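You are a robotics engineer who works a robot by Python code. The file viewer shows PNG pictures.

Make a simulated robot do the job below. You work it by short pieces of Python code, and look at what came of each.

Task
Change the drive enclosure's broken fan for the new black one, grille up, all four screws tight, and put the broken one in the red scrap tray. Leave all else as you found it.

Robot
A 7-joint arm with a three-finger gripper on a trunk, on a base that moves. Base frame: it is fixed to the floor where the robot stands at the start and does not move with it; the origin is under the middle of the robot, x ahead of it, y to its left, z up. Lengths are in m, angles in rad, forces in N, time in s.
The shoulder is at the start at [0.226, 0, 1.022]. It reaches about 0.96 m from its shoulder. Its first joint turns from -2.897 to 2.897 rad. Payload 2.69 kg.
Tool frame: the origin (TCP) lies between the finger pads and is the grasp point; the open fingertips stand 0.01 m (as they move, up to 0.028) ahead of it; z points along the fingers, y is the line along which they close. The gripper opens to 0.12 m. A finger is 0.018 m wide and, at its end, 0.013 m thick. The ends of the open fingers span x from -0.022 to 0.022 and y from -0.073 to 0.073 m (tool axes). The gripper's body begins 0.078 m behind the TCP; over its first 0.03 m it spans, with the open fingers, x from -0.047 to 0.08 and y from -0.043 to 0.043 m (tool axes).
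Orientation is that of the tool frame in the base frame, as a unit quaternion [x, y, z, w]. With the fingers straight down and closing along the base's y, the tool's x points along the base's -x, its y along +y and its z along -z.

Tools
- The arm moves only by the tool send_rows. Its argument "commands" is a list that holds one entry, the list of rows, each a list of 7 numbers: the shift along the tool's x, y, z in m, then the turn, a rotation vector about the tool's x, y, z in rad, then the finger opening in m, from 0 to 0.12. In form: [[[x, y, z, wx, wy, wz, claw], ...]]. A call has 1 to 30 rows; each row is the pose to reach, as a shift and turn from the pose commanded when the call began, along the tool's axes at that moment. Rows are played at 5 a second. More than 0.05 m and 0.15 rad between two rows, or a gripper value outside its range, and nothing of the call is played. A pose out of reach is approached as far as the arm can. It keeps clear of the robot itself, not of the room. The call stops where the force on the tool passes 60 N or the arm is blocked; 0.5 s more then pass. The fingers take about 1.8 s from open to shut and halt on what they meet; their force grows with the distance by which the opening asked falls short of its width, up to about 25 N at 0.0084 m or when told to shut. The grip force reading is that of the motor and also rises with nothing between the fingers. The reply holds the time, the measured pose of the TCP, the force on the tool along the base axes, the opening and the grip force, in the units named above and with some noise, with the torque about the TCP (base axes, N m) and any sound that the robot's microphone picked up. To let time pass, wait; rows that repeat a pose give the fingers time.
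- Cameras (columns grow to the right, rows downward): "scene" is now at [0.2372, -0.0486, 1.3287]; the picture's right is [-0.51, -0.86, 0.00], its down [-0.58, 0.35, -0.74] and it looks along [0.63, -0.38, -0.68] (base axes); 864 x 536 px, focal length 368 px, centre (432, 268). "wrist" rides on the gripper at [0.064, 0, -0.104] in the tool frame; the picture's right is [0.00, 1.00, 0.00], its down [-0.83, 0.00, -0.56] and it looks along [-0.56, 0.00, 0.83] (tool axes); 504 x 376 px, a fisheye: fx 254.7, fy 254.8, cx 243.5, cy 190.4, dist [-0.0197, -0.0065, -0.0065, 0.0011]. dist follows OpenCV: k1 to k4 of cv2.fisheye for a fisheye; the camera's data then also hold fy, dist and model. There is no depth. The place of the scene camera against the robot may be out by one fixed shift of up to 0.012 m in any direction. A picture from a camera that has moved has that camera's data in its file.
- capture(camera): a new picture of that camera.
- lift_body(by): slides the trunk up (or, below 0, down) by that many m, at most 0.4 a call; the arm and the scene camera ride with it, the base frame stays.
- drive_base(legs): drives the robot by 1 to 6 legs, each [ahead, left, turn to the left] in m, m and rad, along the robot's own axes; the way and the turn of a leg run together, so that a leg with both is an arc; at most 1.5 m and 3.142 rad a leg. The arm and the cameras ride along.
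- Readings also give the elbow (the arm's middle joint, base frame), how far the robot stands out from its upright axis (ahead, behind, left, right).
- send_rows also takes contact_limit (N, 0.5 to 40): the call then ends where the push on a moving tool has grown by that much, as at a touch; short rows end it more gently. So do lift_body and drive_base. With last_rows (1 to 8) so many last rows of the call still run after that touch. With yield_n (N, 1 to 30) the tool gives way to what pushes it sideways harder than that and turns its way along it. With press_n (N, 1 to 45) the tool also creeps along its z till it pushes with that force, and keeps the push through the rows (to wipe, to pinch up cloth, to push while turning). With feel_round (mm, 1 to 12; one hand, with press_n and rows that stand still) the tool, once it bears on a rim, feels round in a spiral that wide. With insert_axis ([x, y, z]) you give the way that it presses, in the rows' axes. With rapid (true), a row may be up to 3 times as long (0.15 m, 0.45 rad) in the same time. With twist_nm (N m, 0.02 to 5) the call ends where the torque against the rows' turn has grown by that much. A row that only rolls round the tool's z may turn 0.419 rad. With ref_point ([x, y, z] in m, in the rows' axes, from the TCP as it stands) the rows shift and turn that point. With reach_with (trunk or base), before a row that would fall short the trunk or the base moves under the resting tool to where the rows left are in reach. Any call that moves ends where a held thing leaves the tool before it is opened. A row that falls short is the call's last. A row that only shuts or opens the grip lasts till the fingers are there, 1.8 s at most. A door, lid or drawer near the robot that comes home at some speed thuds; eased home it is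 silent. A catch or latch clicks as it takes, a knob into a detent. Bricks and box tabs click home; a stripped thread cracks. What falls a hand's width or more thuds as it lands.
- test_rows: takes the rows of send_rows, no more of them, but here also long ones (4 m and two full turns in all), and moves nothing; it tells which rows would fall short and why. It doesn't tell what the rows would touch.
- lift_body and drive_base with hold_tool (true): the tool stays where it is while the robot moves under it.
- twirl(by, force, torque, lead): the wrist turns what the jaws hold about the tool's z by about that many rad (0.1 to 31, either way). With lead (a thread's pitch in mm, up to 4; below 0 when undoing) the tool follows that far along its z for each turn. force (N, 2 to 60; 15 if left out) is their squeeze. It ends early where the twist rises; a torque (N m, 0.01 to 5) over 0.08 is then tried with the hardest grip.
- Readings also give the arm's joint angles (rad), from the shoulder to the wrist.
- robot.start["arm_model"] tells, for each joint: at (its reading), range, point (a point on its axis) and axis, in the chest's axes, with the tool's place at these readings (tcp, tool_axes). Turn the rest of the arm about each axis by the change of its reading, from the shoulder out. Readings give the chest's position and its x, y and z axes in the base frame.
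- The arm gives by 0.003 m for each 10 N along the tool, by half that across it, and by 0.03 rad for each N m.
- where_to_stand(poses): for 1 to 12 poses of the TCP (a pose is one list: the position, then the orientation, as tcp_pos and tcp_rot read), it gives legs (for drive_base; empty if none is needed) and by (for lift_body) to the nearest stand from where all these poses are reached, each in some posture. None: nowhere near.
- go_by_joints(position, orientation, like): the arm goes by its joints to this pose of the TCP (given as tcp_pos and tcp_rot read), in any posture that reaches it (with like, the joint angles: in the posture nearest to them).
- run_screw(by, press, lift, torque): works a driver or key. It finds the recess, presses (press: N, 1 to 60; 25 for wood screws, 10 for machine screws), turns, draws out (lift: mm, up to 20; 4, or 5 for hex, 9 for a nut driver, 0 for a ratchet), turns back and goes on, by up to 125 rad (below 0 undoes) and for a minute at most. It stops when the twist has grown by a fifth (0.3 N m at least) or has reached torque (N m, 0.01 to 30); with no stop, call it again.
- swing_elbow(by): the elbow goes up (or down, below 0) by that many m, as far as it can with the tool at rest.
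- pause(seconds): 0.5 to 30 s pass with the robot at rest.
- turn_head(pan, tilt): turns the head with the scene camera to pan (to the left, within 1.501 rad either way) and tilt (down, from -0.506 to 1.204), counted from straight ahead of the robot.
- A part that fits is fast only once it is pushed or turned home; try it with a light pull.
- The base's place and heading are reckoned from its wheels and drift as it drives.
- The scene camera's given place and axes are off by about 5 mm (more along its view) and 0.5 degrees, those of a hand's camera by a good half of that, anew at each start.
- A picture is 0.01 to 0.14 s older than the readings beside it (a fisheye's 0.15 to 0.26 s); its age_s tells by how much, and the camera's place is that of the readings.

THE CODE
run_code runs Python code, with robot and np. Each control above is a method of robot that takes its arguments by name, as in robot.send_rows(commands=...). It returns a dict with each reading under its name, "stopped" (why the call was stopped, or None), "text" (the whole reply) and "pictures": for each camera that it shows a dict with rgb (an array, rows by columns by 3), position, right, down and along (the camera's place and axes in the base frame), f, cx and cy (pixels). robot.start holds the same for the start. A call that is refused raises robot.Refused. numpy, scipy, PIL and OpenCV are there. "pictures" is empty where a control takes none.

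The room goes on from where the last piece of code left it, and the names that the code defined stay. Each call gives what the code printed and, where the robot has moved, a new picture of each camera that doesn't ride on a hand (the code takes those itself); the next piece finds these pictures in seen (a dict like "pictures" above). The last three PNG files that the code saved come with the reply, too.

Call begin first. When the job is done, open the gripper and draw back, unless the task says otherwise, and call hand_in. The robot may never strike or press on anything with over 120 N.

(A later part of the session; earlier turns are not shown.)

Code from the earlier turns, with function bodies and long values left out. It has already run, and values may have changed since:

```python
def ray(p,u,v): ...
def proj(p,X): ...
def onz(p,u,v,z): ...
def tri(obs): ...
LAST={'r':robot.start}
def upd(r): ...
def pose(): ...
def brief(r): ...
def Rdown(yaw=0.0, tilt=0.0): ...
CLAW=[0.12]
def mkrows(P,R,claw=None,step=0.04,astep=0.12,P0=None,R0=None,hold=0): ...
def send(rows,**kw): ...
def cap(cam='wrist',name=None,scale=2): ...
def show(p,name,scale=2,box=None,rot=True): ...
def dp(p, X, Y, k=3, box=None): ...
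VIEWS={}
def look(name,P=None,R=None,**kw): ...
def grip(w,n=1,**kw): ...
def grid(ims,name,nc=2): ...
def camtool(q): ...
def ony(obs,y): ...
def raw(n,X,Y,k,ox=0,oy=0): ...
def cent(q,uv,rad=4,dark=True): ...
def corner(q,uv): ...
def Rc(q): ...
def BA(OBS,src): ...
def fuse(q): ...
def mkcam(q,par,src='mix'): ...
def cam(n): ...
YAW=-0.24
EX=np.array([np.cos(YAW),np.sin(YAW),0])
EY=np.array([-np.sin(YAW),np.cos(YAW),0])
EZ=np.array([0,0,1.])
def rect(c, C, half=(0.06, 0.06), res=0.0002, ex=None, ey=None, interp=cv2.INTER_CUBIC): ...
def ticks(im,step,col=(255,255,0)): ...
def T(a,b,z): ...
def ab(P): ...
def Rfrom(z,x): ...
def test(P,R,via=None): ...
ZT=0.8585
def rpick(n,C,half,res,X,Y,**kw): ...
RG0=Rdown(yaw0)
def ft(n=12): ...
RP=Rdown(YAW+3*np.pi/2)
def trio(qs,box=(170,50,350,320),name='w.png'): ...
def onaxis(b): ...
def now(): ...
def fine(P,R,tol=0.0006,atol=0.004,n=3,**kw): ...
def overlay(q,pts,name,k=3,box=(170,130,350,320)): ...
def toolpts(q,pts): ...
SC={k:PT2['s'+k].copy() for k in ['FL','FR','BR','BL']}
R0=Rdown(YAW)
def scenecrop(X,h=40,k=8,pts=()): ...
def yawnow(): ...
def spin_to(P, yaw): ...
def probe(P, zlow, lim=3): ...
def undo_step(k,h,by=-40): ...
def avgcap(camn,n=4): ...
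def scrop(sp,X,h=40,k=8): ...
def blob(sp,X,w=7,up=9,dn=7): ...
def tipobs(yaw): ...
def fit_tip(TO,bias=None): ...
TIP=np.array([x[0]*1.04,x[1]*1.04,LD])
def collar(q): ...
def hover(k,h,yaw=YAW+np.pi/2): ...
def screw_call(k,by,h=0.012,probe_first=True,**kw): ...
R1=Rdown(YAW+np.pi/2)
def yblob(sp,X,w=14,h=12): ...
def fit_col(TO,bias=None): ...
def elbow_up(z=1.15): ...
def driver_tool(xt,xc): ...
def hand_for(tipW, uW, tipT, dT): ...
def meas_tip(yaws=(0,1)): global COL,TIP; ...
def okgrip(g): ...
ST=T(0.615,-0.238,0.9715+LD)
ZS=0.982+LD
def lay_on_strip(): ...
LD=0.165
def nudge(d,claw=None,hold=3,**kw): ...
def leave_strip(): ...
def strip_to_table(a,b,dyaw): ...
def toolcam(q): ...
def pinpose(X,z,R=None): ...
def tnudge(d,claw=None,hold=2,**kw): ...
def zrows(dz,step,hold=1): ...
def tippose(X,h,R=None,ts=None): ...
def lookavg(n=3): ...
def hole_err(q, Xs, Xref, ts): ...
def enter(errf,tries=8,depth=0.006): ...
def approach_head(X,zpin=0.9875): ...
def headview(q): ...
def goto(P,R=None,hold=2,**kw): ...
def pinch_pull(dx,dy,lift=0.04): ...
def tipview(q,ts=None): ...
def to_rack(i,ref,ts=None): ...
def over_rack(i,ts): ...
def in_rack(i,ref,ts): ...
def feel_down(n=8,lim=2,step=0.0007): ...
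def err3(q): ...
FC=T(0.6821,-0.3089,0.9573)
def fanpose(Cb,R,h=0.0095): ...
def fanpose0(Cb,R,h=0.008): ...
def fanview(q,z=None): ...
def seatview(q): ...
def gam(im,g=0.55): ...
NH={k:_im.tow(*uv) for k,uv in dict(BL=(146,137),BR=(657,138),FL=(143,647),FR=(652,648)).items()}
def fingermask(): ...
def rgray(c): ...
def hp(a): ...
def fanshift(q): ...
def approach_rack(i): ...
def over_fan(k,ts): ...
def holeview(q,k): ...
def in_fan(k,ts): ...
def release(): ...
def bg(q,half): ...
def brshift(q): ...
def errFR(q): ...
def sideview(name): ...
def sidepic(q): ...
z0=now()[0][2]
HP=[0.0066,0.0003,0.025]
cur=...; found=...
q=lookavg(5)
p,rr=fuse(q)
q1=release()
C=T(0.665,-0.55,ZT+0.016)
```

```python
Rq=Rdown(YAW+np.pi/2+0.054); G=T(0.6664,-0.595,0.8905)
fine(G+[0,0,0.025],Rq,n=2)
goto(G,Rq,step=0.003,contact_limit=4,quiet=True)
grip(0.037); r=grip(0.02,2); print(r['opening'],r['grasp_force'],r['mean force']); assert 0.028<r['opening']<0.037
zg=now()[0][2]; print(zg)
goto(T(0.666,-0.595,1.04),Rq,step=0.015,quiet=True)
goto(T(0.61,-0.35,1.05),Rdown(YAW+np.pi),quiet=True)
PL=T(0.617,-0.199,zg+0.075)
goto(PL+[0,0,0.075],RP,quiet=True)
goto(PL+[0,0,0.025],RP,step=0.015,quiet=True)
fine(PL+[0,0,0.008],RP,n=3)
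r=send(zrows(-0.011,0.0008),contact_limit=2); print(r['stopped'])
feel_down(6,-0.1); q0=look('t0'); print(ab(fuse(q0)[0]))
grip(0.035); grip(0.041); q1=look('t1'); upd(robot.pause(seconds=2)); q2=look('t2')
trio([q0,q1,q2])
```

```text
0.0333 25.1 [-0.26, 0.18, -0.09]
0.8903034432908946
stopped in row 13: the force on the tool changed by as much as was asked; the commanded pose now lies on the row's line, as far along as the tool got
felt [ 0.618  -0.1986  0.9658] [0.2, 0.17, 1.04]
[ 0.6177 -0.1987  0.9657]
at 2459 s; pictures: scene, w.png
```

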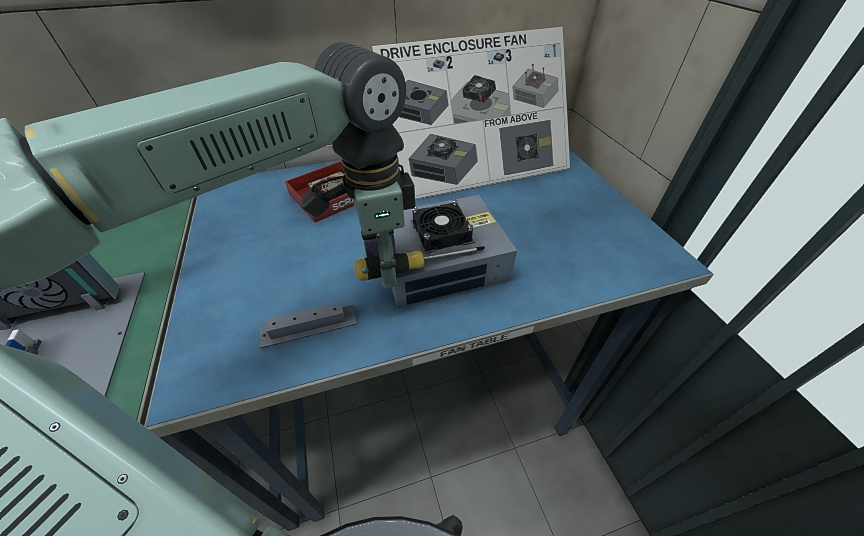

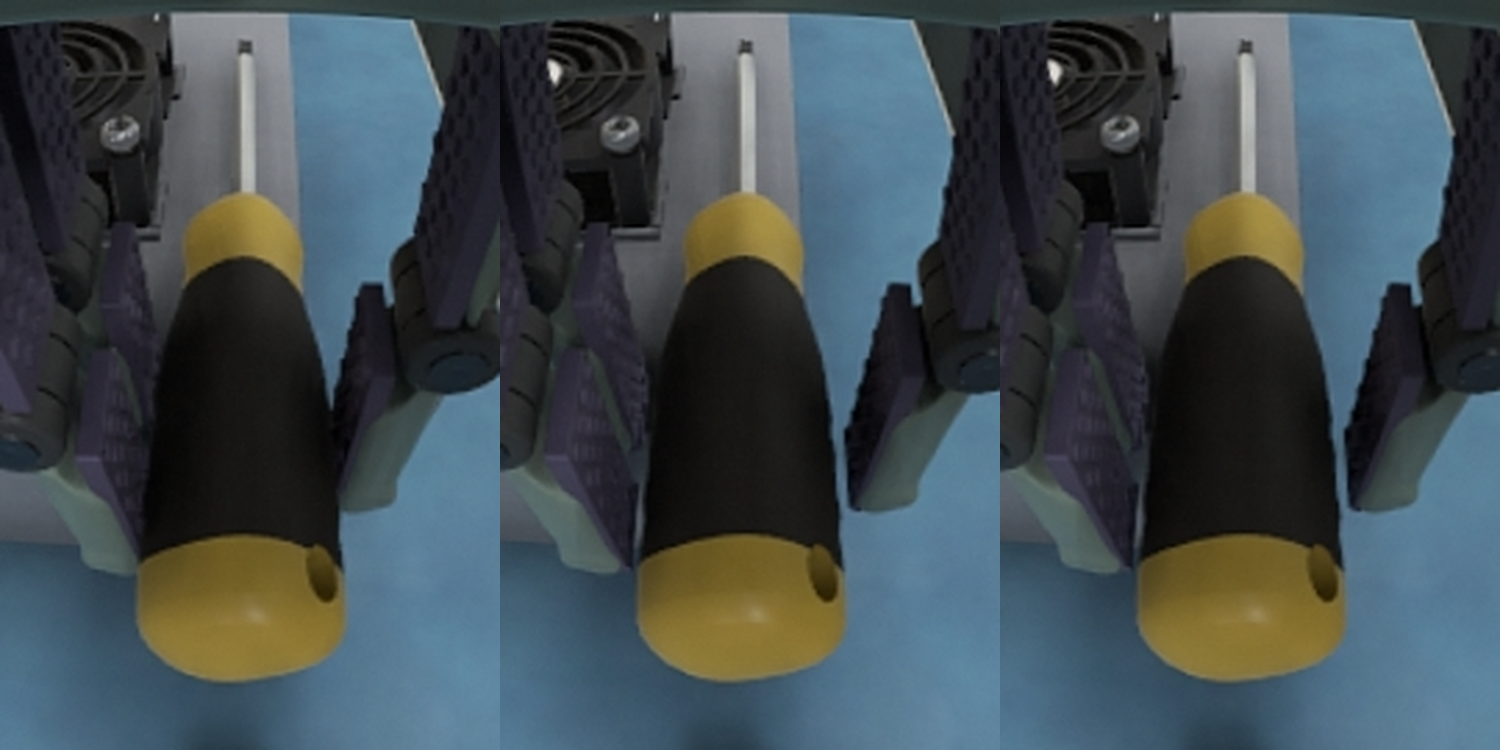

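```python
grip(0.06); goto(T(0.617,-0.199,1.04),RP,step=0.015,quiet=True); grip(0.12)
look('k1',T(0.635,-0.26,1.03),Rdown(YAW+np.pi*0.9))
goto(T(0.635,-0.26,1.03),R1,quiet=True)
look('k3',T(0.625,-0.26,1.03),Rdown(YAW,0.2))
C=T(0.617,-0.258,0.945); H2=(0.025,0.12)
grid([ticks(rect(cam(n),C,H2,0.0002),50) for n in ['k1','k3']]+[ticks(gam(rect(cam(n),T(0.682,-0.309,0.964),(0.045,0.045),0.00015)),40) for n in ['k1','k3']][:0],'w2.png',1)
grid([ticks(gam(rect(cam(n),T(0.682,-0.309,0.9645),(0.045,0.045),0.00015)),40) for n in ['k1','k3']],'w.png',2)
```

```text
at 2473 s; pictures: scene, w2.png, w.png
```

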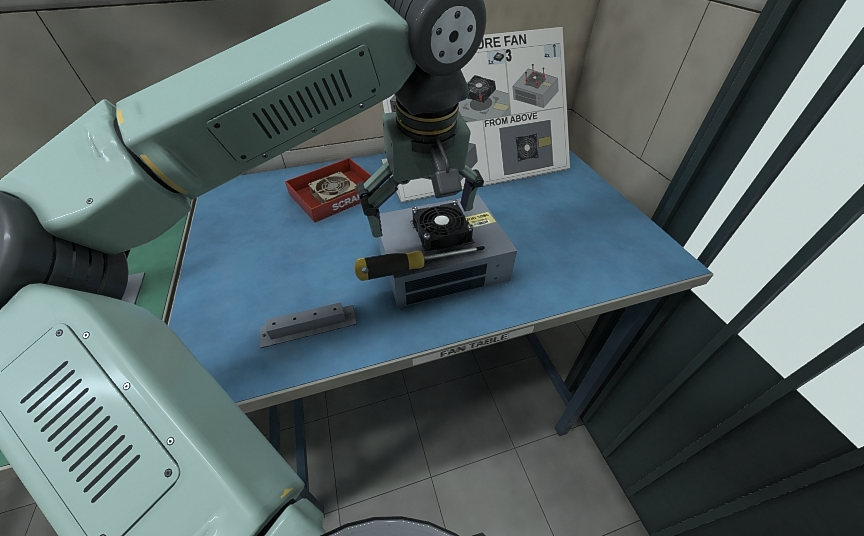

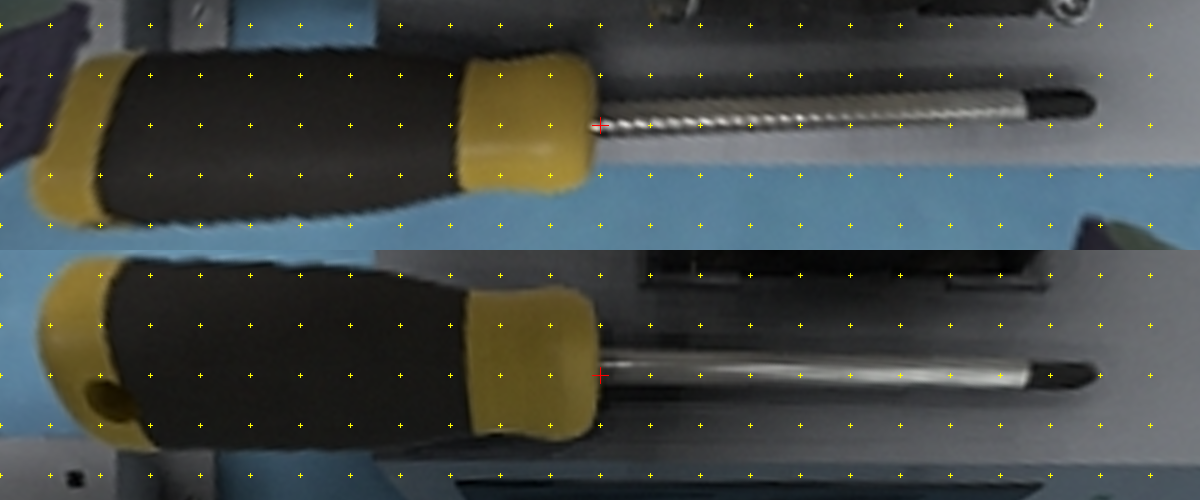

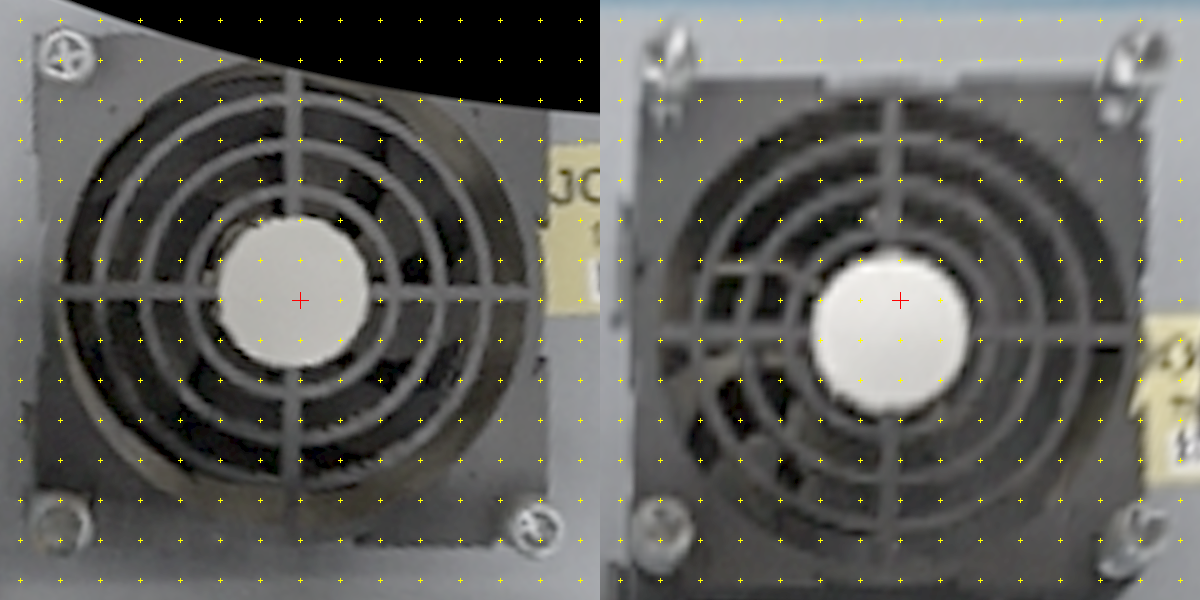

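```python
D={}
for nm,d in dict(tip=dict(k1=(1096,104),k3=(1097,124)),blk=dict(k1=(1025,104),k3=(1029,125)),col=dict(k1=(600,122),k3=(600,116)),fb=dict(k1=(462,126),k3=(470,112)),rb=dict(k1=(120,139),k3=(140,104))).items():
    X,e=tri([rpick(n,C,H2,0.0002,*uv) for n,uv in d.items()]); D[nm]=X; print(nm,ab(X),e)
A=np.array(list(D.values())); cm=A.mean(0); u=np.linalg.svd(A-cm)[2][0]; u*=np.sign(u@(-EY))
tip1=cm+u*((D['tip']-cm)@u); print(ab(u),ab(tip1),ab(tip1-0.208*u))
Rg=Rfrom(u,EZ); Pg=tip1-0.168*u; print(ab(Pg))
goto(T(0.62,-0.16,1.07),R1,claw=0.05,quiet=True)
goto(T(0.62,-0.13,1.06),Rg,astep=0.1,quiet=True); elbow_up()
goto(Pg-0.05*u+[0,0,0.05],Rg,step=0.02,quiet=True); elbow_up(1.11)
goto(Pg-0.05*u,Rg,step=0.005,contact_limit=4,quiet=True)
fine(Pg-0.03*u,Rg,n=2,contact_limit=4)
r=goto(Pg,Rg,step=0.003,contact_limit=3,quiet=True)
q1=fine(Pg,Rg,contact_limit=3); print(ab(fuse(q1)[0]),LAST['r']['mean force'])
grid([overlay(q1,toolpts(q1,[[0,0,z] for z in [-0.04,0.068,0.168]]),None,3,(120,70,330,280))],'w.png',1)
```

```text
tip [ 0.6192 -0.3596  0.9403] [0.0004 0.0004]
blk [ 0.619  -0.3454  0.9402] [0.0007 0.0007]
col [ 0.6182 -0.2581  0.9464] [0.0001 0.0001]
fb [ 0.6182 -0.2319  0.9484] [0.0006 0.0006]
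rb [ 0.618  -0.1689  0.9531] [0.0014 0.0014]
[ 0.0063 -0.9976 -0.069 ] [ 0.6191 -0.3596  0.9397] [ 0.6178 -0.1521  0.954 ]
[ 0.618  -0.192   0.9513]
elbow [0.2802 0.2135 1.146 ] [-1.475, 1.888, 1.7, 1.923, -0.284, 1.155, 1.787]
elbow [0.2904 0.2173 1.1199] [-1.449, 1.815, 1.789, 1.957, -0.222, 1.1, 1.861]
[ 0.6174 -0.1922  0.9511] [-0.05, 0.15, 0.15]
at 2496 s; pictures: scene, w.png
```

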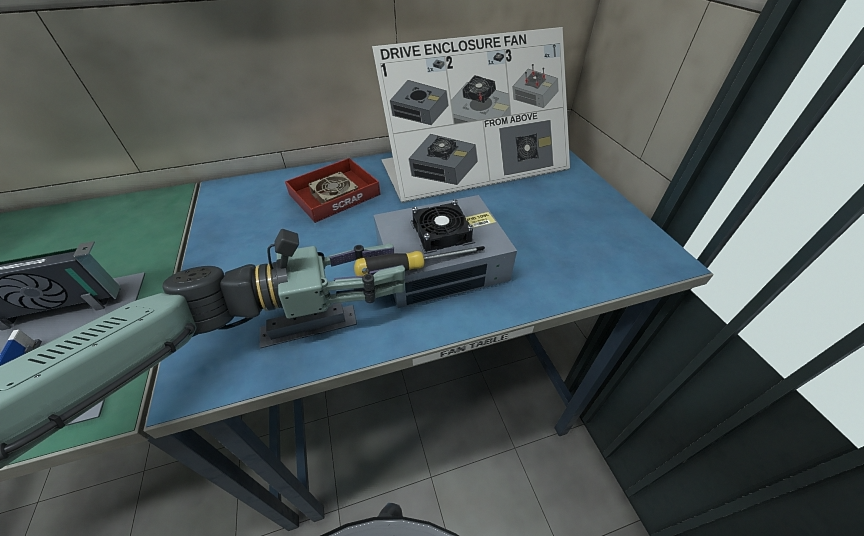

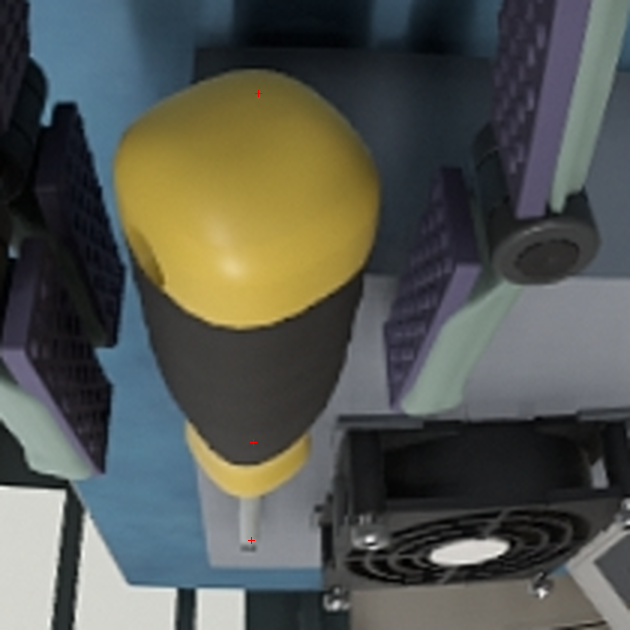

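```python
nudge(0.003*u-0.001*EX,contact_limit=3)
grip(0.038); r=grip(0.0,2); print(r['opening'],r['mean force'])
send(zrows(0.028,0.003)); q=lookavg(6); VIEWS['side4']=q
grid(sidepic(q),'w2.png',1)
goto(T(0.62,-0.16,1.12),Rg,step=0.02,quiet=True)
goto(T(0.64,-0.14,1.145),R1,step=0.02,astep=0.08,quiet=True)
def feel_len():
    global LD,ST,ZS
    goto(T(0.69,-0.12,1.145),R1,step=0.03,quiet=True)
    goto(T(0.70,-0.12,ZT+LD+0.009),R1,step=0.02,quiet=True)
    z,hit,f=probe(pose()[0],ZT+LD-0.009,2.0); print('driver length',z-ZT,hit); LD=z-ZT
    goto(T(0.68,-0.12,1.14),R1,step=0.02,quiet=True)
    ST=T(0.615,-0.238,0.9715+LD); ZS=0.982+LD
    elbow_up(1.25)
    goto(np.array([ST[0],ST[1],ZS]),R1,quiet=True); elbow_up(1.25)
LD=0.168; feel_len(); g=meas_tip()
q=look('x'); overlay(q,toolpts(q,[TIP]),'w.png',3,(160,70,330,280));
```

```text
0.0319 [-0.09, 0.03, 0.69]
driver length 0.16908314099069877 True
elbow [0.4172 0.0896 1.2457] [-0.932, 2.152, 1.246, 1.492, 0.984, 1.883, 0.81]
elbow [0.4452 0.0502 1.2528] [-0.759, 2.162, 1.131, 1.627, 0.916, 1.897, 0.449]
  tip [ 2.6355 -1.711 ] at grip [1.1342 0.2709] dv -2.10 res 0.18 blob [14, 16] open 0.0317
at 2529 s; pictures: scene, w2.png, w.png
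```

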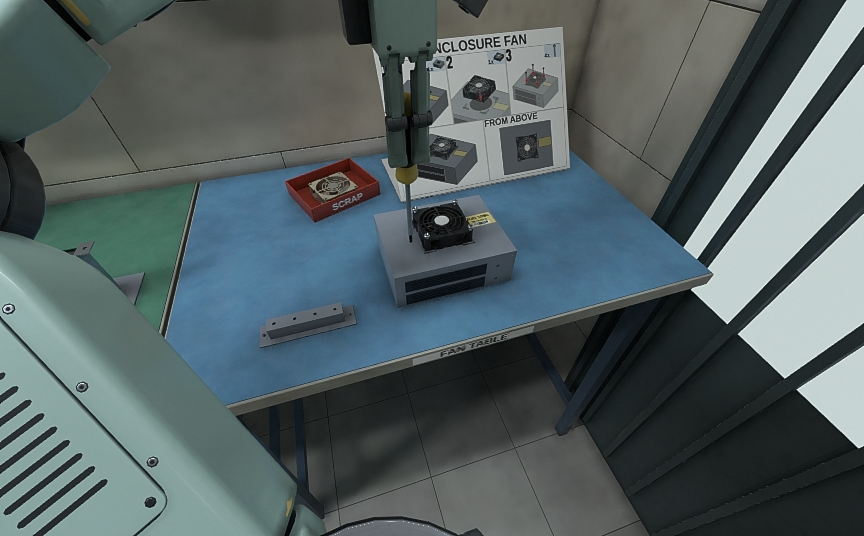

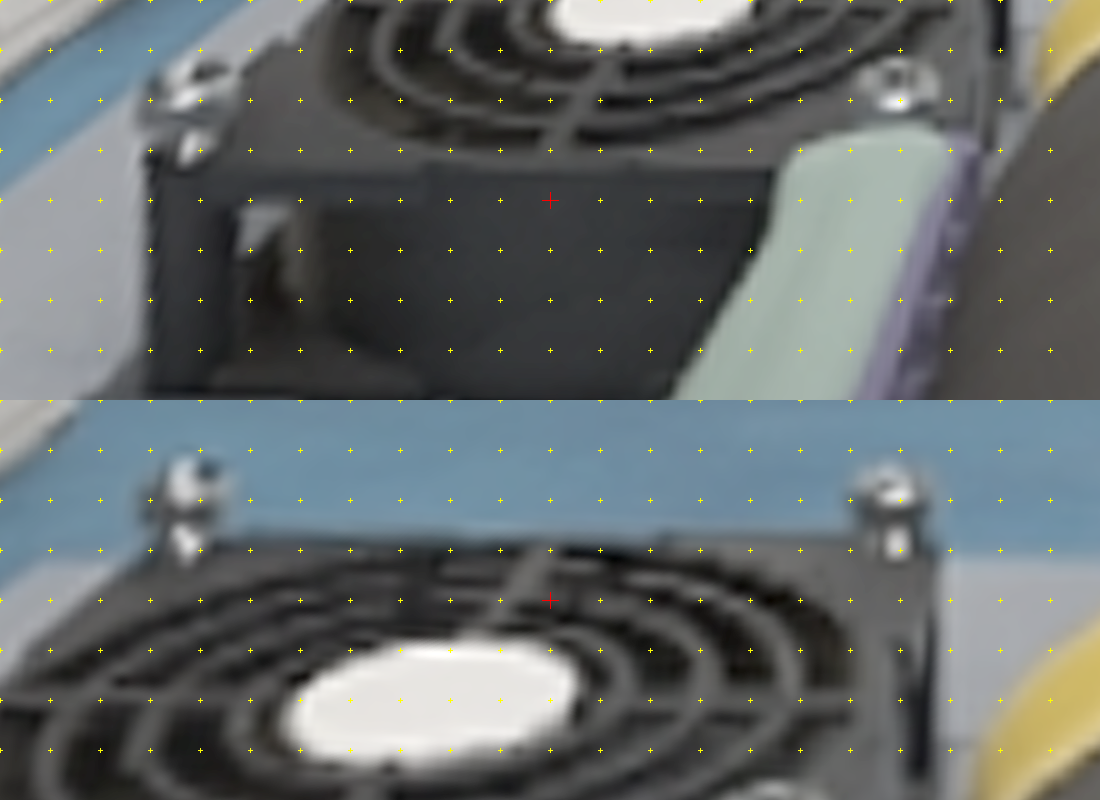

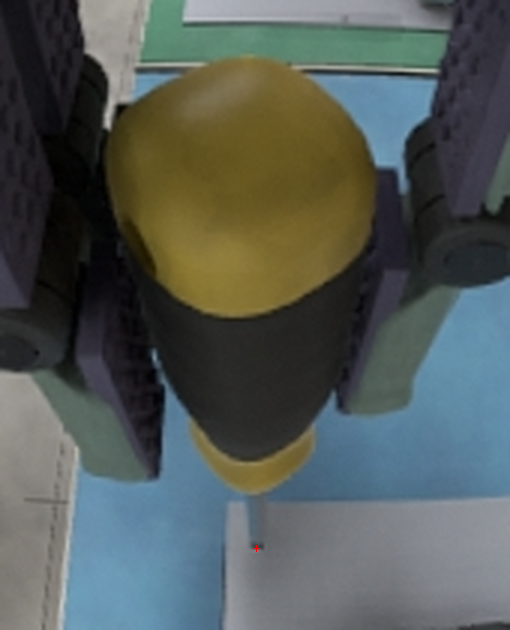

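```python
ST=T(0.612,-0.227,0.9715+LD)
g=meas_tip()
SC={k:np.array([*(0.5*(NH[k]+SC[k]))[:2],0.961]) for k in SC}
LOG={k:[] for k in SC}
r=screw_call('BR',18,h=0.012); print(r['moment']); g=meas_tip()
```

```text
tip [ 1.6167 -2.7182] at grip [ 0.8265 -0.7168] dv -1.81 res 0.30 blob [19, 16] open 0.0317
BR touch 3.4 | ['turned: 13.404'] | tip end [0.8855 0.0469 2.713 ] open 0.0317 t 2618.1
[0.02, 0.01, -0.02]
  tip [ 1.4785 -1.5604] at grip [0.7916 0.27  ] dv -1.72 res 0.07 blob [17, 17] open 0.0317
at 2628 s; pictures: scene
```

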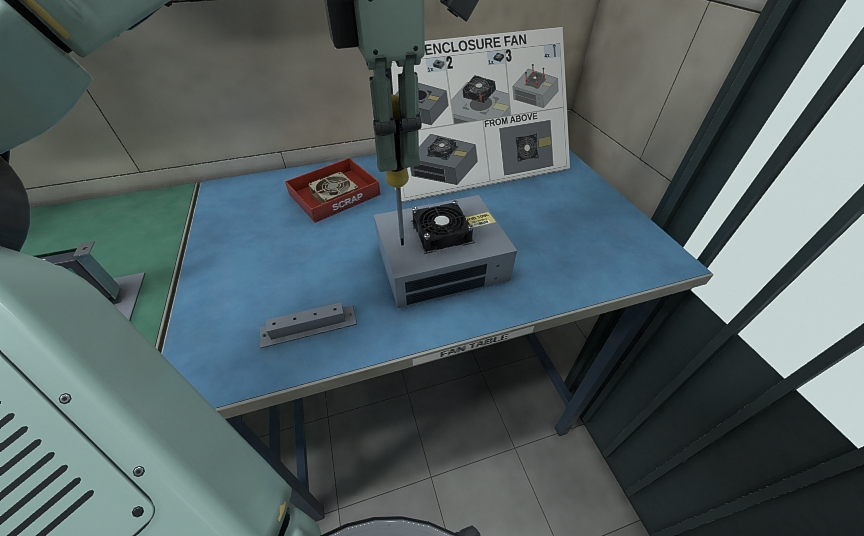

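```python
for k in ['FL','BL','FR']:
    r=screw_call(k,18,h=0.012); print(r['moment']); g=meas_tip()
    if r['stopped'] or not okgrip(g): break
scrop(avgcap('scene'),FC,40,8).save('w.png')
```

```text
FL touch 2.3 | ['turned: 12.305'] | tip end [2.0855 0.3028 2.9353] open 0.0317 t 2698.0
[0.01, -0.01, 0.0]
  tip [ 1.0434 -1.0347] at grip [0.8772 0.8007] dv -2.03 res 0.06 blob [15, 18] open 0.0317
BL touch 2.5 | ['turned: 12.723'] | tip end [ 0.9903 -0.4329  2.5606] open 0.0317 t 2781.4
[0.01, -0.01, -0.02]
  tip [ 0.7397 -1.5552] at grip [1.3007 0.3324] dv -2.32 res 0.06 blob [16, 15] open 0.0317
FR touch 2.0 | ['turned: 8.43'] | tip end [0.9166 0.6379 3.6312] open 0.0317 t 2867.1
[0.01, 0.02, -0.01]
  tip [ 0.2722 -1.3135] at grip [1.6844 0.534 ] dv -1.75 res 0.05 blob [15, 18] open 0.0317
at 2877 s; pictures: scene, w.png
```

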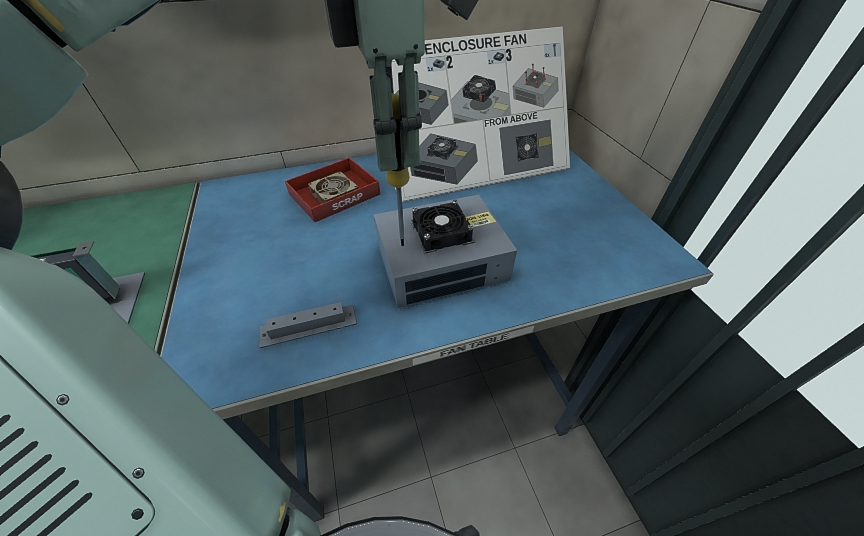

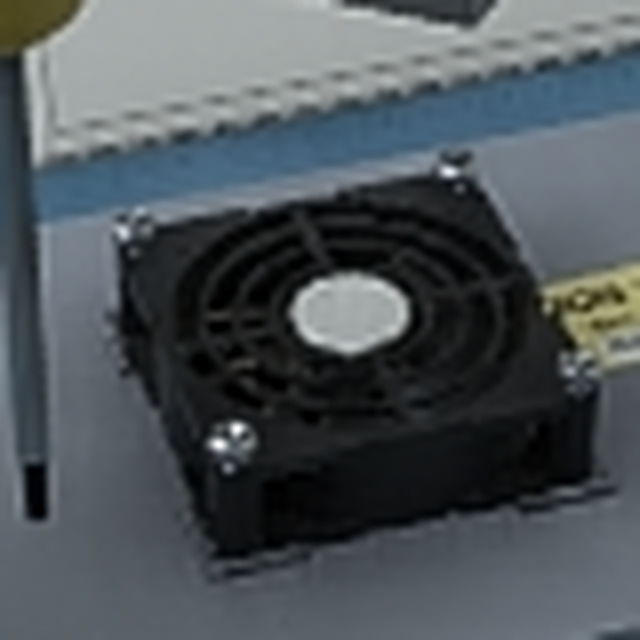

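```python
for i in range(3):
    r=screw_call('BR',20,h=0.011); print(r['moment'],r['force']); g=meas_tip()
    if r['stopped'] or not okgrip(g): break
q=look('x')
grid([overlay(q,toolpts(q,[TIP]),None,3,(160,70,330,280)),scrop(avgcap('scene'),FC,40,8)],'w.png')
```

```text
BR touch 0.0 | ['turned: 6.894'] | tip end [0.4812 0.4501 0.33  ] open 0.0317 t 2954.4
[0.02, 0.02, 0.02] [0.3, -0.1, -1.0]
time:2959.2 | tcp_pos:[0.5382, -0.3633, 1.1385] | tcp_rot:[0.121, 0.993, -0.003, 0.003] | force:[-0.4, 0.4, 0.3] | moment:[0.0, -0.04, 0.02] | opening:0.0317 | grasp_force:24.5 | joint angles:[-0.757, 2.044, 1.047, 1.689, 0.997, 1.962, 1.957] | elbow:[0.4678, -0.0445, 1.2178] | stopped:None
   >> joints allow a turn about the tool's z of: [1.047, -4.887]
   miss 0.0041 0.009
  tip [-0.7175 -0.923 ] at grip [1.3941 0.6161] dv -2.43 res 0.22 blob [16, 15] open 0.0317
BR touch -3.6 | ['turned: 4.485', 'stopped: the twist has grown'] | tip end [-0.4468 -0.5697 -4.2674] open 0.0317 t 3013.3
[0.01, 0.07, 0.01] [-0.6, 0.4, 1.7]
  tip [-0.5623 -1.8902] at grip [ 2.1458 -0.5333] dv -1.04 res 0.12 blob [17, 16] open 0.0317
at 3029 s; pictures: scene, w.png
```

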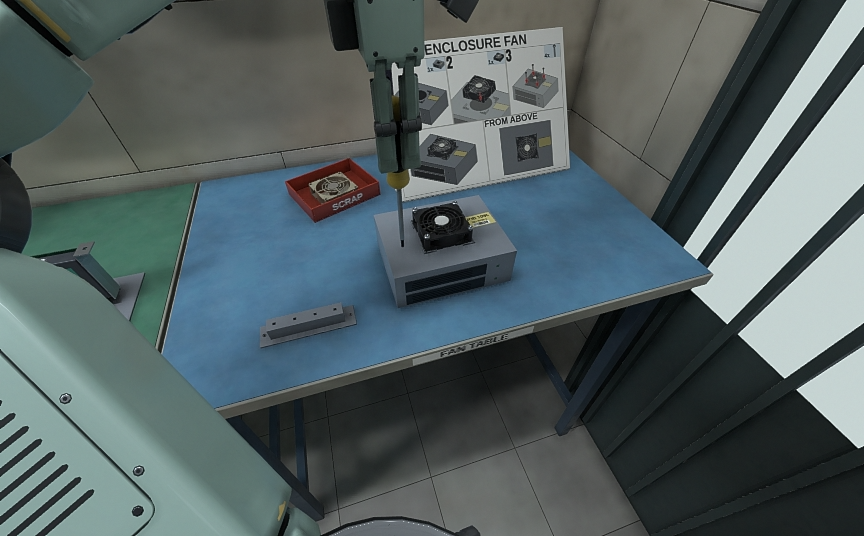

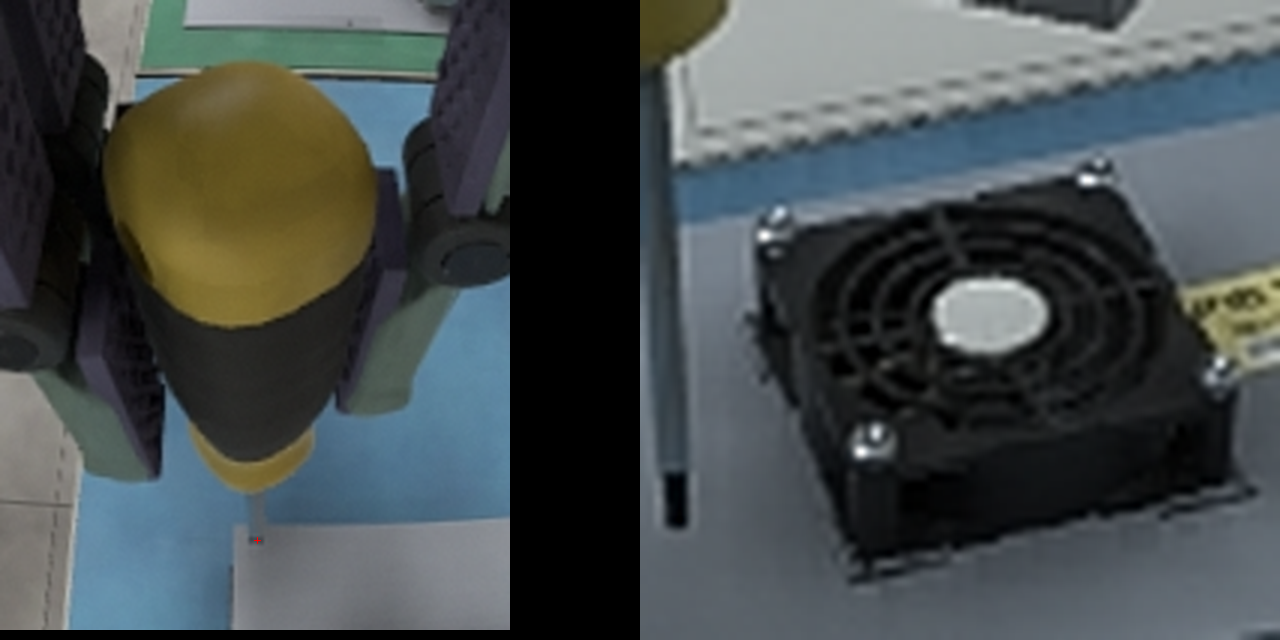

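```python
def tighten(k,n=4,**kw):
    for i in range(n):
        r=screw_call(k,20,h=0.010,**kw); g=meas_tip()
        if not okgrip(g): print('grip off'); return False
        if r['stopped']: return 'twist' in r['stopped']
    return False
ok=tighten('FL')
if ok: ok=tighten('BL')
print(ok,{k:sum(x[1] for x in v) for k,v in LOG.items()})
```

```text
FL touch 2.7 | ['turned: 14.067'] | tip end [ 1.8783 -1.032  -0.4876] open 0.0317 t 3105.0
  tip [ 0.0167 -1.9308] at grip [ 1.6567 -0.4409] dv -1.27 res 0.07 blob [18, 18] open 0.0317
FL touch -0.6 | ['turned: 1.868', 'stopped: the twist has grown'] | tip end [ 1.1453 -0.5396 -4.6383] open 0.0317 t 3149.6
  tip [-0.3899 -0.753 ] at grip [0.3689 0.592 ] dv -2.26 res 0.11 blob [20, 20] open 0.0317
BL touch -2.6 | ['turned: 8.255'] | tip end [1.7143 0.0972 0.3531] open 0.0317 t 3235.8
  tip [-0.2444 -0.7741] at grip [1.7884 0.9357] dv -2.57 res 0.03 blob [17, 16] open 0.0317
BL touch -3.9 | ['turned: 3.63', 'stopped: the twist has grown'] | tip end [ 0.1954  0.4503 -5.9576] open 0.0317 t 3289.7
  tip [ 0.0133 -1.2873] at grip [1.8466 0.0405] dv -2.65 res 0.07 blob [17, 17] open 0.0317
True {'FL': 28.24, 'FR': 8.43, 'BR': 24.783, 'BL': 24.608}
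at 3303 s; pictures: scene
```

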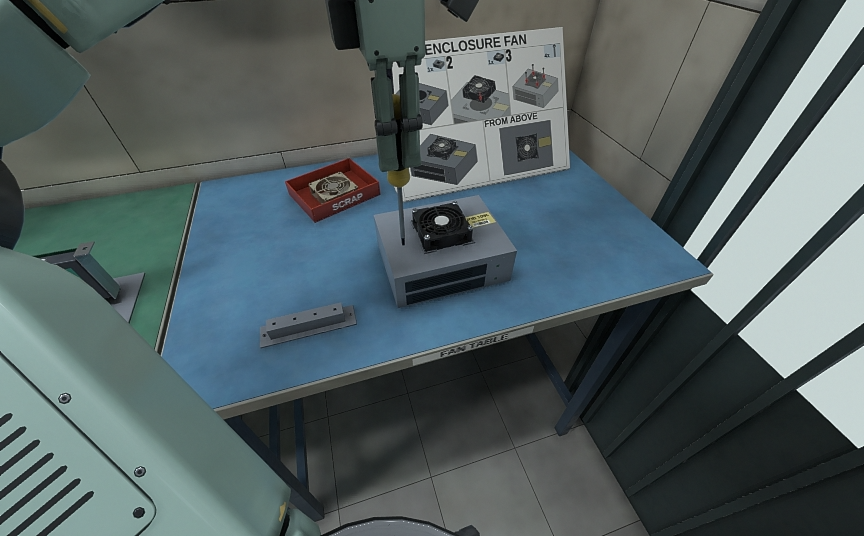

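```python
feel_len(); ST=T(0.612,-0.227,0.9715+LD); g=meas_tip()
ok=tighten('FR')
print(ok,{k:sum(x[1] for x in v) for k,v in LOG.items()})
q=look('x')
grid([overlay(q,toolpts(q,[TIP]),None,3,(160,70,330,280)),scrop(avgcap('scene'),FC,40,8)],'w.png')
```

```text
driver length 0.16784628314639338 True
elbow [0.415  0.0904 1.246 ] [-0.937, 2.157, 1.248, 1.491, 0.979, 1.881, 0.812]
elbow [0.4429 0.0535 1.2542] [-0.766, 2.161, 1.134, 1.632, 0.92, 1.89, 0.45]
  tip [-0.1909 -1.1732] at grip [1.6684 0.4715] dv -1.27 res 0.34 blob [15, 15] open 0.0317
FR touch 0.8 | ['turned: 13.579'] | tip end [ 1.5103 -0.7732  0.5639] open 0.0317 t 3401.9
  tip [-0.0485 -0.349 ] at grip [0.8907 1.6036] dv -2.09 res 0.20 blob [17, 18] open 0.0317
FR touch -1.3 | ['turned: 2.374', 'stopped: the twist has grown'] | tip end [ 0.2704  2.3934 -4.2078] open 0.0317 t 3447.2
  tip [ 0.256 -1.11 ] at grip [1.7186 0.3832] dv -1.67 res 0.23 blob [18, 19] open 0.0317
True {'FL': 28.24, 'FR': 24.383, 'BR': 24.783, 'BL': 24.608}
at 3459 s; pictures: scene, w.png
```

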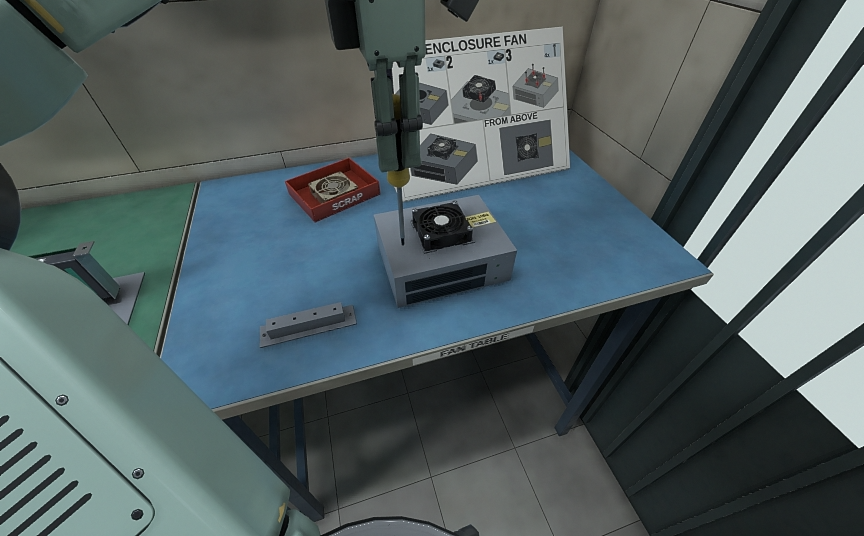

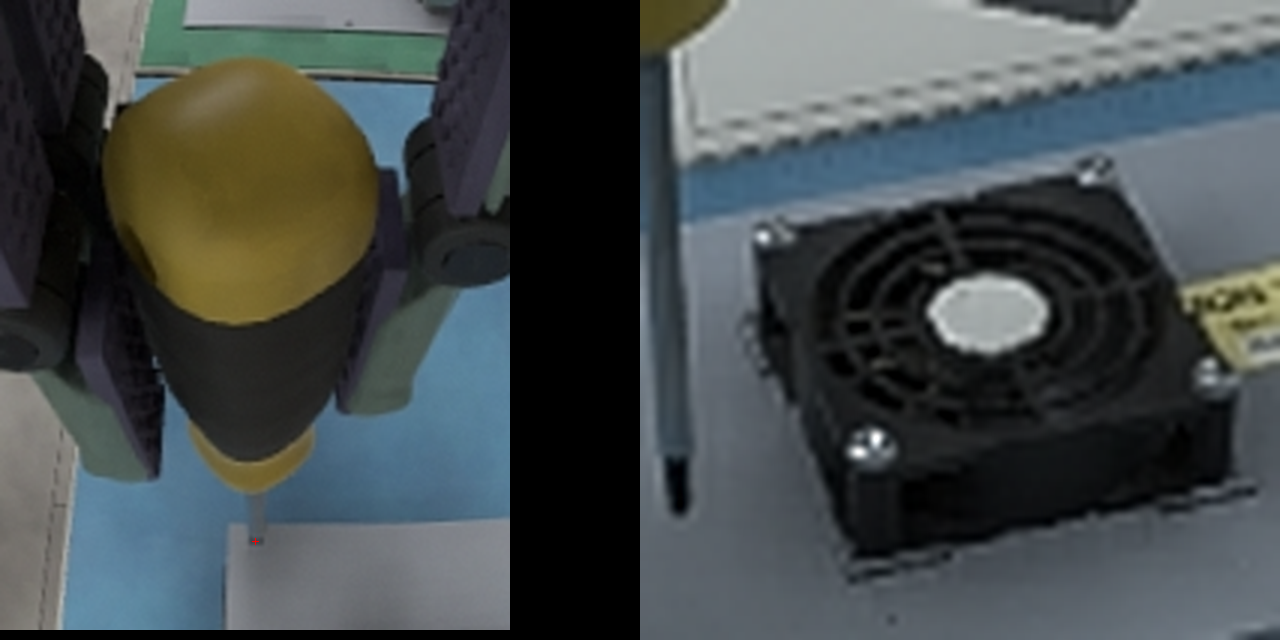

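```python
r=screw_call('BR',2,h=0.007,probe_first=False,torque=0.4); print(r['moment'],r['force'],r['joint angles'])
print(ft(3))
```

```text
BR touch nan | ['turned: 0.681', 'stopped: the twist has grown'] | tip end [-0.3393  0.8246 -3.374 ] open 0.0317 t 3486.0
[0.04, 0.02, -0.02] [-0.8, -0.5, -1.2] [-0.255, 2.046, 1.323, 1.143, 1.197, 1.977, 0.054]
(array([ 0.02  ,  0.3033, -0.1033]), array([0.0267, 0.0367, 0.02  ]))
at 3488 s; pictures: scene
```

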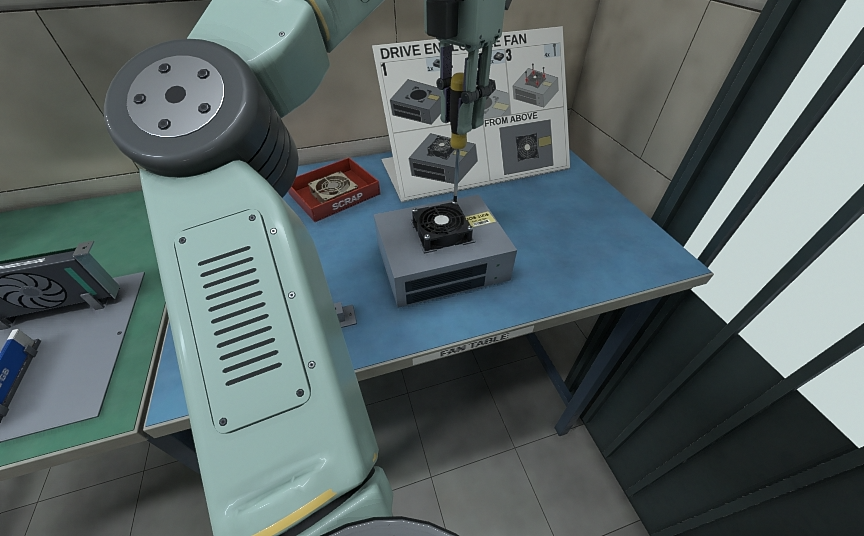

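```python
def torque_curve(tmax=0.42,nmax=16,d=0.04):
    for i in range(8):
        r=tnudge([0,0,0.0008],hold=2)
        if r['mean force'][2]>9: break
    print('press',r['mean force'])
    tot=0; out=[]
    for i in range(nmax):
        r=send([[0,0,0,0,0,d,0.0]]*3,ref_point=[float(x) for x in TIP]); tot+=d
        F,M=ft(2); tz=pose()[1].apply([0,0,1]); tq=-(M@tz); out.append((round(tot,2),round(tq,2),round(F[2],1)))
        if tq>tmax or F[2]<3 : break
    print(out)
    # unload
    back=min(tot,0.08)
    send([[0,0,-0.001,0,0,-back,0.0]]*2,ref_point=[float(x) for x in TIP])
    send(zrows(0.012,0.002))
    return out
qb=look('x'); out=torque_curve(); qa=look('x')
grid([overlay(x,toolpts(x,[TIP]),None,3,(160,70,330,280)) for x in (qb,qa)],'w.png')
```

```text
press [-0.17, 0.88, 9.17]
[(0.04, np.float64(0.08), np.float64(8.5)), (0.08, np.float64(0.28), np.float64(10.4)), (0.12, np.float64(0.28), np.float64(10.6)), (0.16, np.float64(0.27), np.float64(8.4)), (0.2, np.float64(0.28), np.float64(8.1)), (0.24, np.float64(0.31), np.float64(8.7)), (0.28, np.float64(0.31), np.float64(8.7)), (0.32, np.float64(0.29), np.float64(10.8)), (0.36, np.float64(0.24), np.float64(10.7)), (0.4, np.float64(0.25), np.float64(10.9)), (0.44, np.float64(0.3), np.float64(10.8)), (0.48, np.float64(0.31), np.float64(10.2)), (0.52, np.float64(0.31), np.float64(10.3)), (0.56, np.float64(0.52), np.float64(10.0))]
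at 3520 s; pictures: scene, w.png
```

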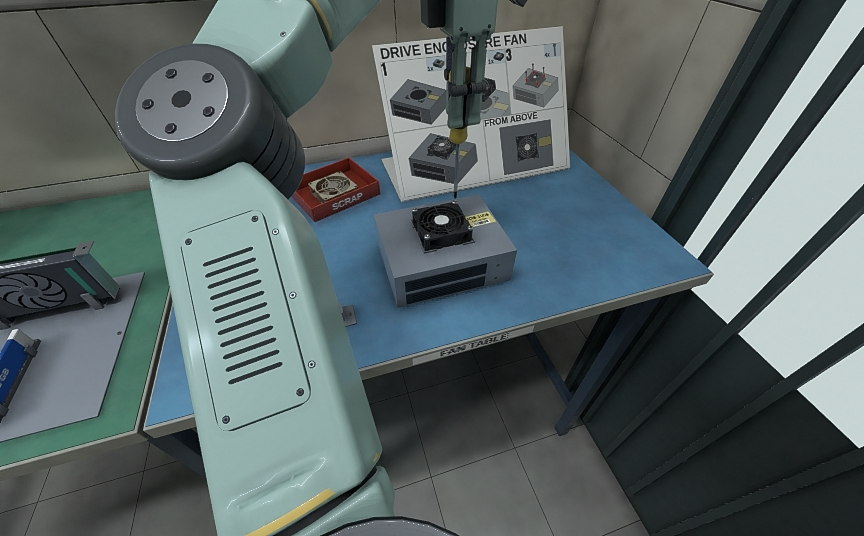

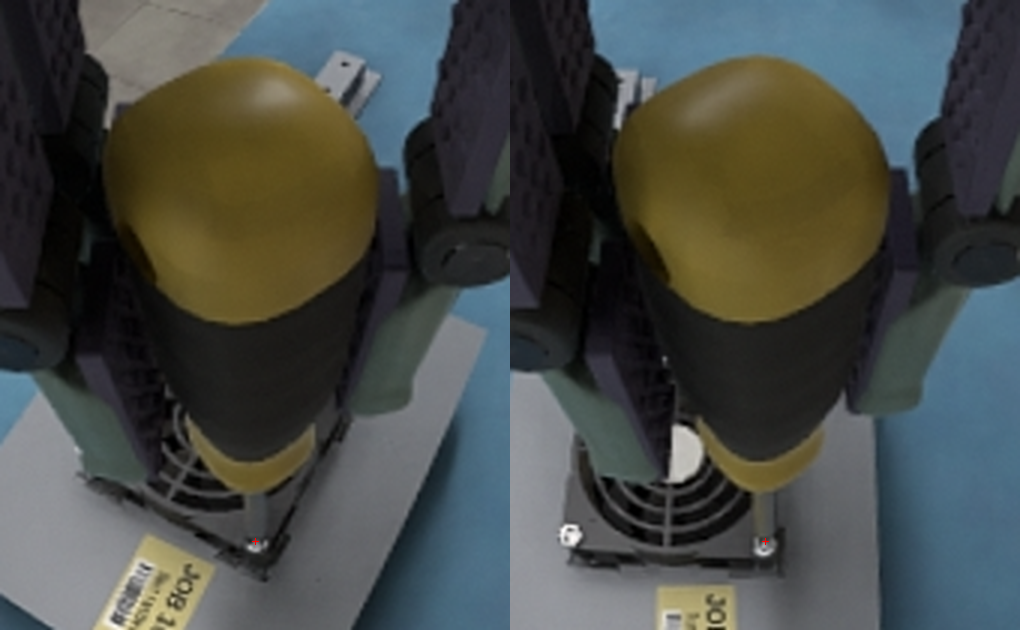

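```python
KNOWN=['time','tcp_','force','moment','opening','grasp','joint','elbow','trunk','robot x','stands','chest','head pan','mean force','stopped','turned']
def send(rows,**kw):
    r=upd(robot.send_rows(commands=[rows],**kw)); CLAW[0]=rows[-1][6]
    for l in r['text'].split('\n'):
        if l and not any(l.startswith(x) for x in KNOWN): print('   !!',l)
    return r
def torque_curve(tmax=0.43,nmax=60,d=0.035):
    for i in range(8):
        r=tnudge([0,0,0.0008],hold=2)
        if r['mean force'][2]>9: break
    print('  press',r['mean force'])
    tot=0; out=[]; firm=False
    for i in range(nmax):
        r=send([[0,0,0,0,0,d,0.0]]*3,ref_point=[float(x) for x in TIP]); tot+=d
        F,M=ft(2); tz=pose()[1].apply([0,0,1]); tq=-(M@tz); out.append(float(round(tq,2)))
        if tq>tmax: firm=True; break
        if F[2]<6.5: tnudge([0,0,0.0007],hold=1)
        if LAST['r']['joint angles'][6]>2.8: break
    print('  torque by step',out,'turn %.2f'%tot,'F',F)
    send([[0,0,-0.001,0,0,-0.08,0.0]]*2,ref_point=[float(x) for x in TIP])
    send(zrows(0.012,0.002))
    return firm
def final(k):
    g=meas_tip()
    if not okgrip(g): print('grip off'); return False
    r=screw_call(k,2,h=0.007,probe_first=False,torque=0.4)
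    if not(r['stopped'] and 'twist' in r['stopped']): return False
    return torque_curve()
ims=[]
for k in ['FL']:
    ok=final(k); print(k,ok); x=look('x'); ims.append(overlay(x,toolpts(x,[TIP]),None,2,(160,70,330,280)))
grid(ims,'w.png',3)
```

```text
tip [ 0.4756 -0.1695] at grip [1.7146 1.1324] dv -2.54 res 0.18 blob [17, 20] open 0.0317
FL touch nan | ['turned: 0.052', 'stopped: the twist has grown'] | tip end [-0.2394 -1.8194 -4.8739] open 0.0321 t 3562.2
  press [-0.11, 0.44, 11.5]
  torque by step [0.05, 0.13, 0.22, 0.43, 0.51] turn 0.18 F [-0.955  0.3    8.815]
FL True
at 3579 s; pictures: scene, w.png
```

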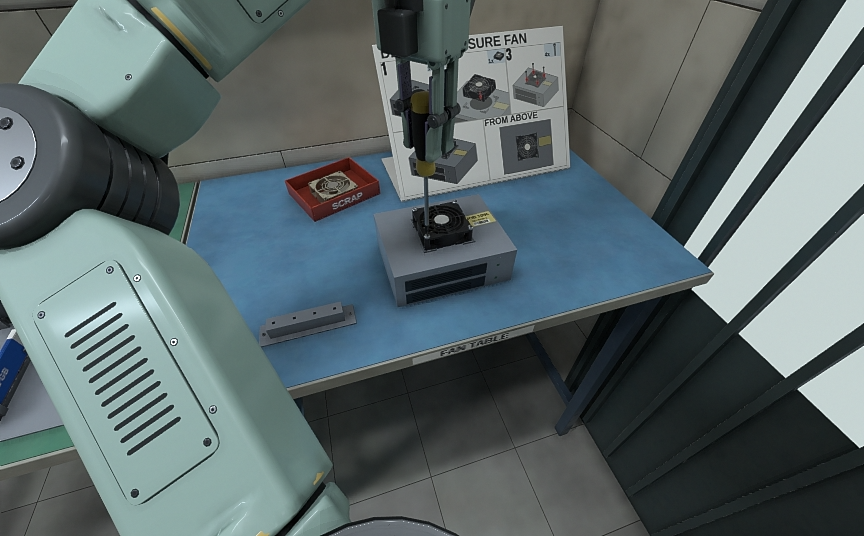

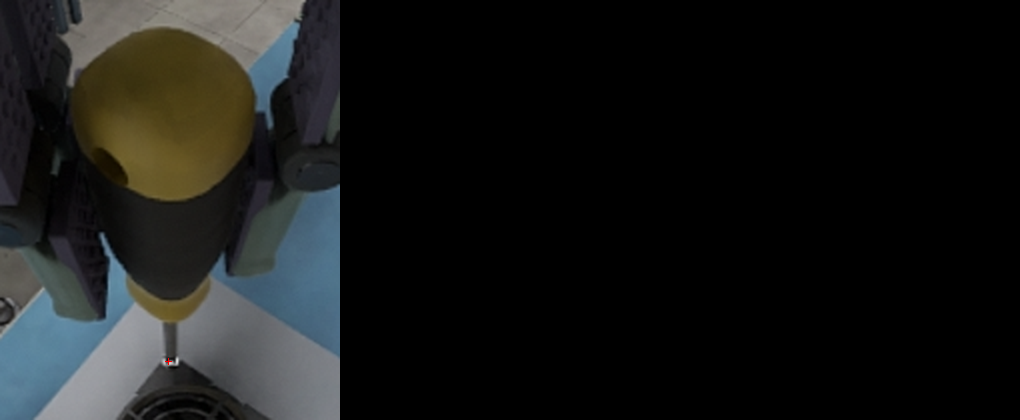

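```python
ims=[]
for k in ['BL','FR']:
    ok=final(k); print(k,ok); x=look('x'); ims.append(overlay(x,toolpts(x,[TIP]),None,2,(160,70,330,280)))
    if not ok: break
grid(ims,'w.png',2)
```

```text
tip [-0.6453 -1.5538] at grip [-0.9362 -0.0072] dv -2.42 res 0.03 blob [18, 20] open 0.0323
BL touch nan | ['turned: 0.436', 'stopped: the twist has grown'] | tip end [ 1.5081  0.2643 -4.9686] open 0.0323 t 3620.4
  press [-0.07, 0.5, 10.68]
  torque by step [0.04, 0.14, 0.23, 0.25, 0.28, 0.26, 0.25, 0.26, 0.23, 0.29, 0.25, 0.27, 0.23, 0.36, 0.27, 0.29, 0.3, 0.37, 0.35, 0.23, 0.3, 0.36, 0.39, 0.37, 0.35, 0.44] turn 0.91 F [-0.7    0.055 10.36 ]
BL True
  tip [-0.7632 -1.1723] at grip [0.3695 0.9223] dv -2.38 res 0.23 blob [20, 20] open 0.0323
FR touch nan | ['turned: 0.436', 'stopped: the twist has grown'] | tip end [-0.6139 -0.1642 -5.5889] open 0.0323 t 3716.8
  press [-0.25, 0.52, 9.6]
  torque by step [0.24, 0.26, 0.26, 0.25, 0.29, 0.31, 0.29, 0.32, 0.25, 0.32, 0.34, 0.3, 0.32, 0.38, 0.36, 0.37, 0.34, 0.37, 0.37, 0.32, 0.25, 0.31, 0.34, 0.34, 0.38, 0.35, 0.4, 0.45] turn 0.98 F [0.45  0.72  9.815]
FR True
at 3774 s; pictures: scene, w.png
```

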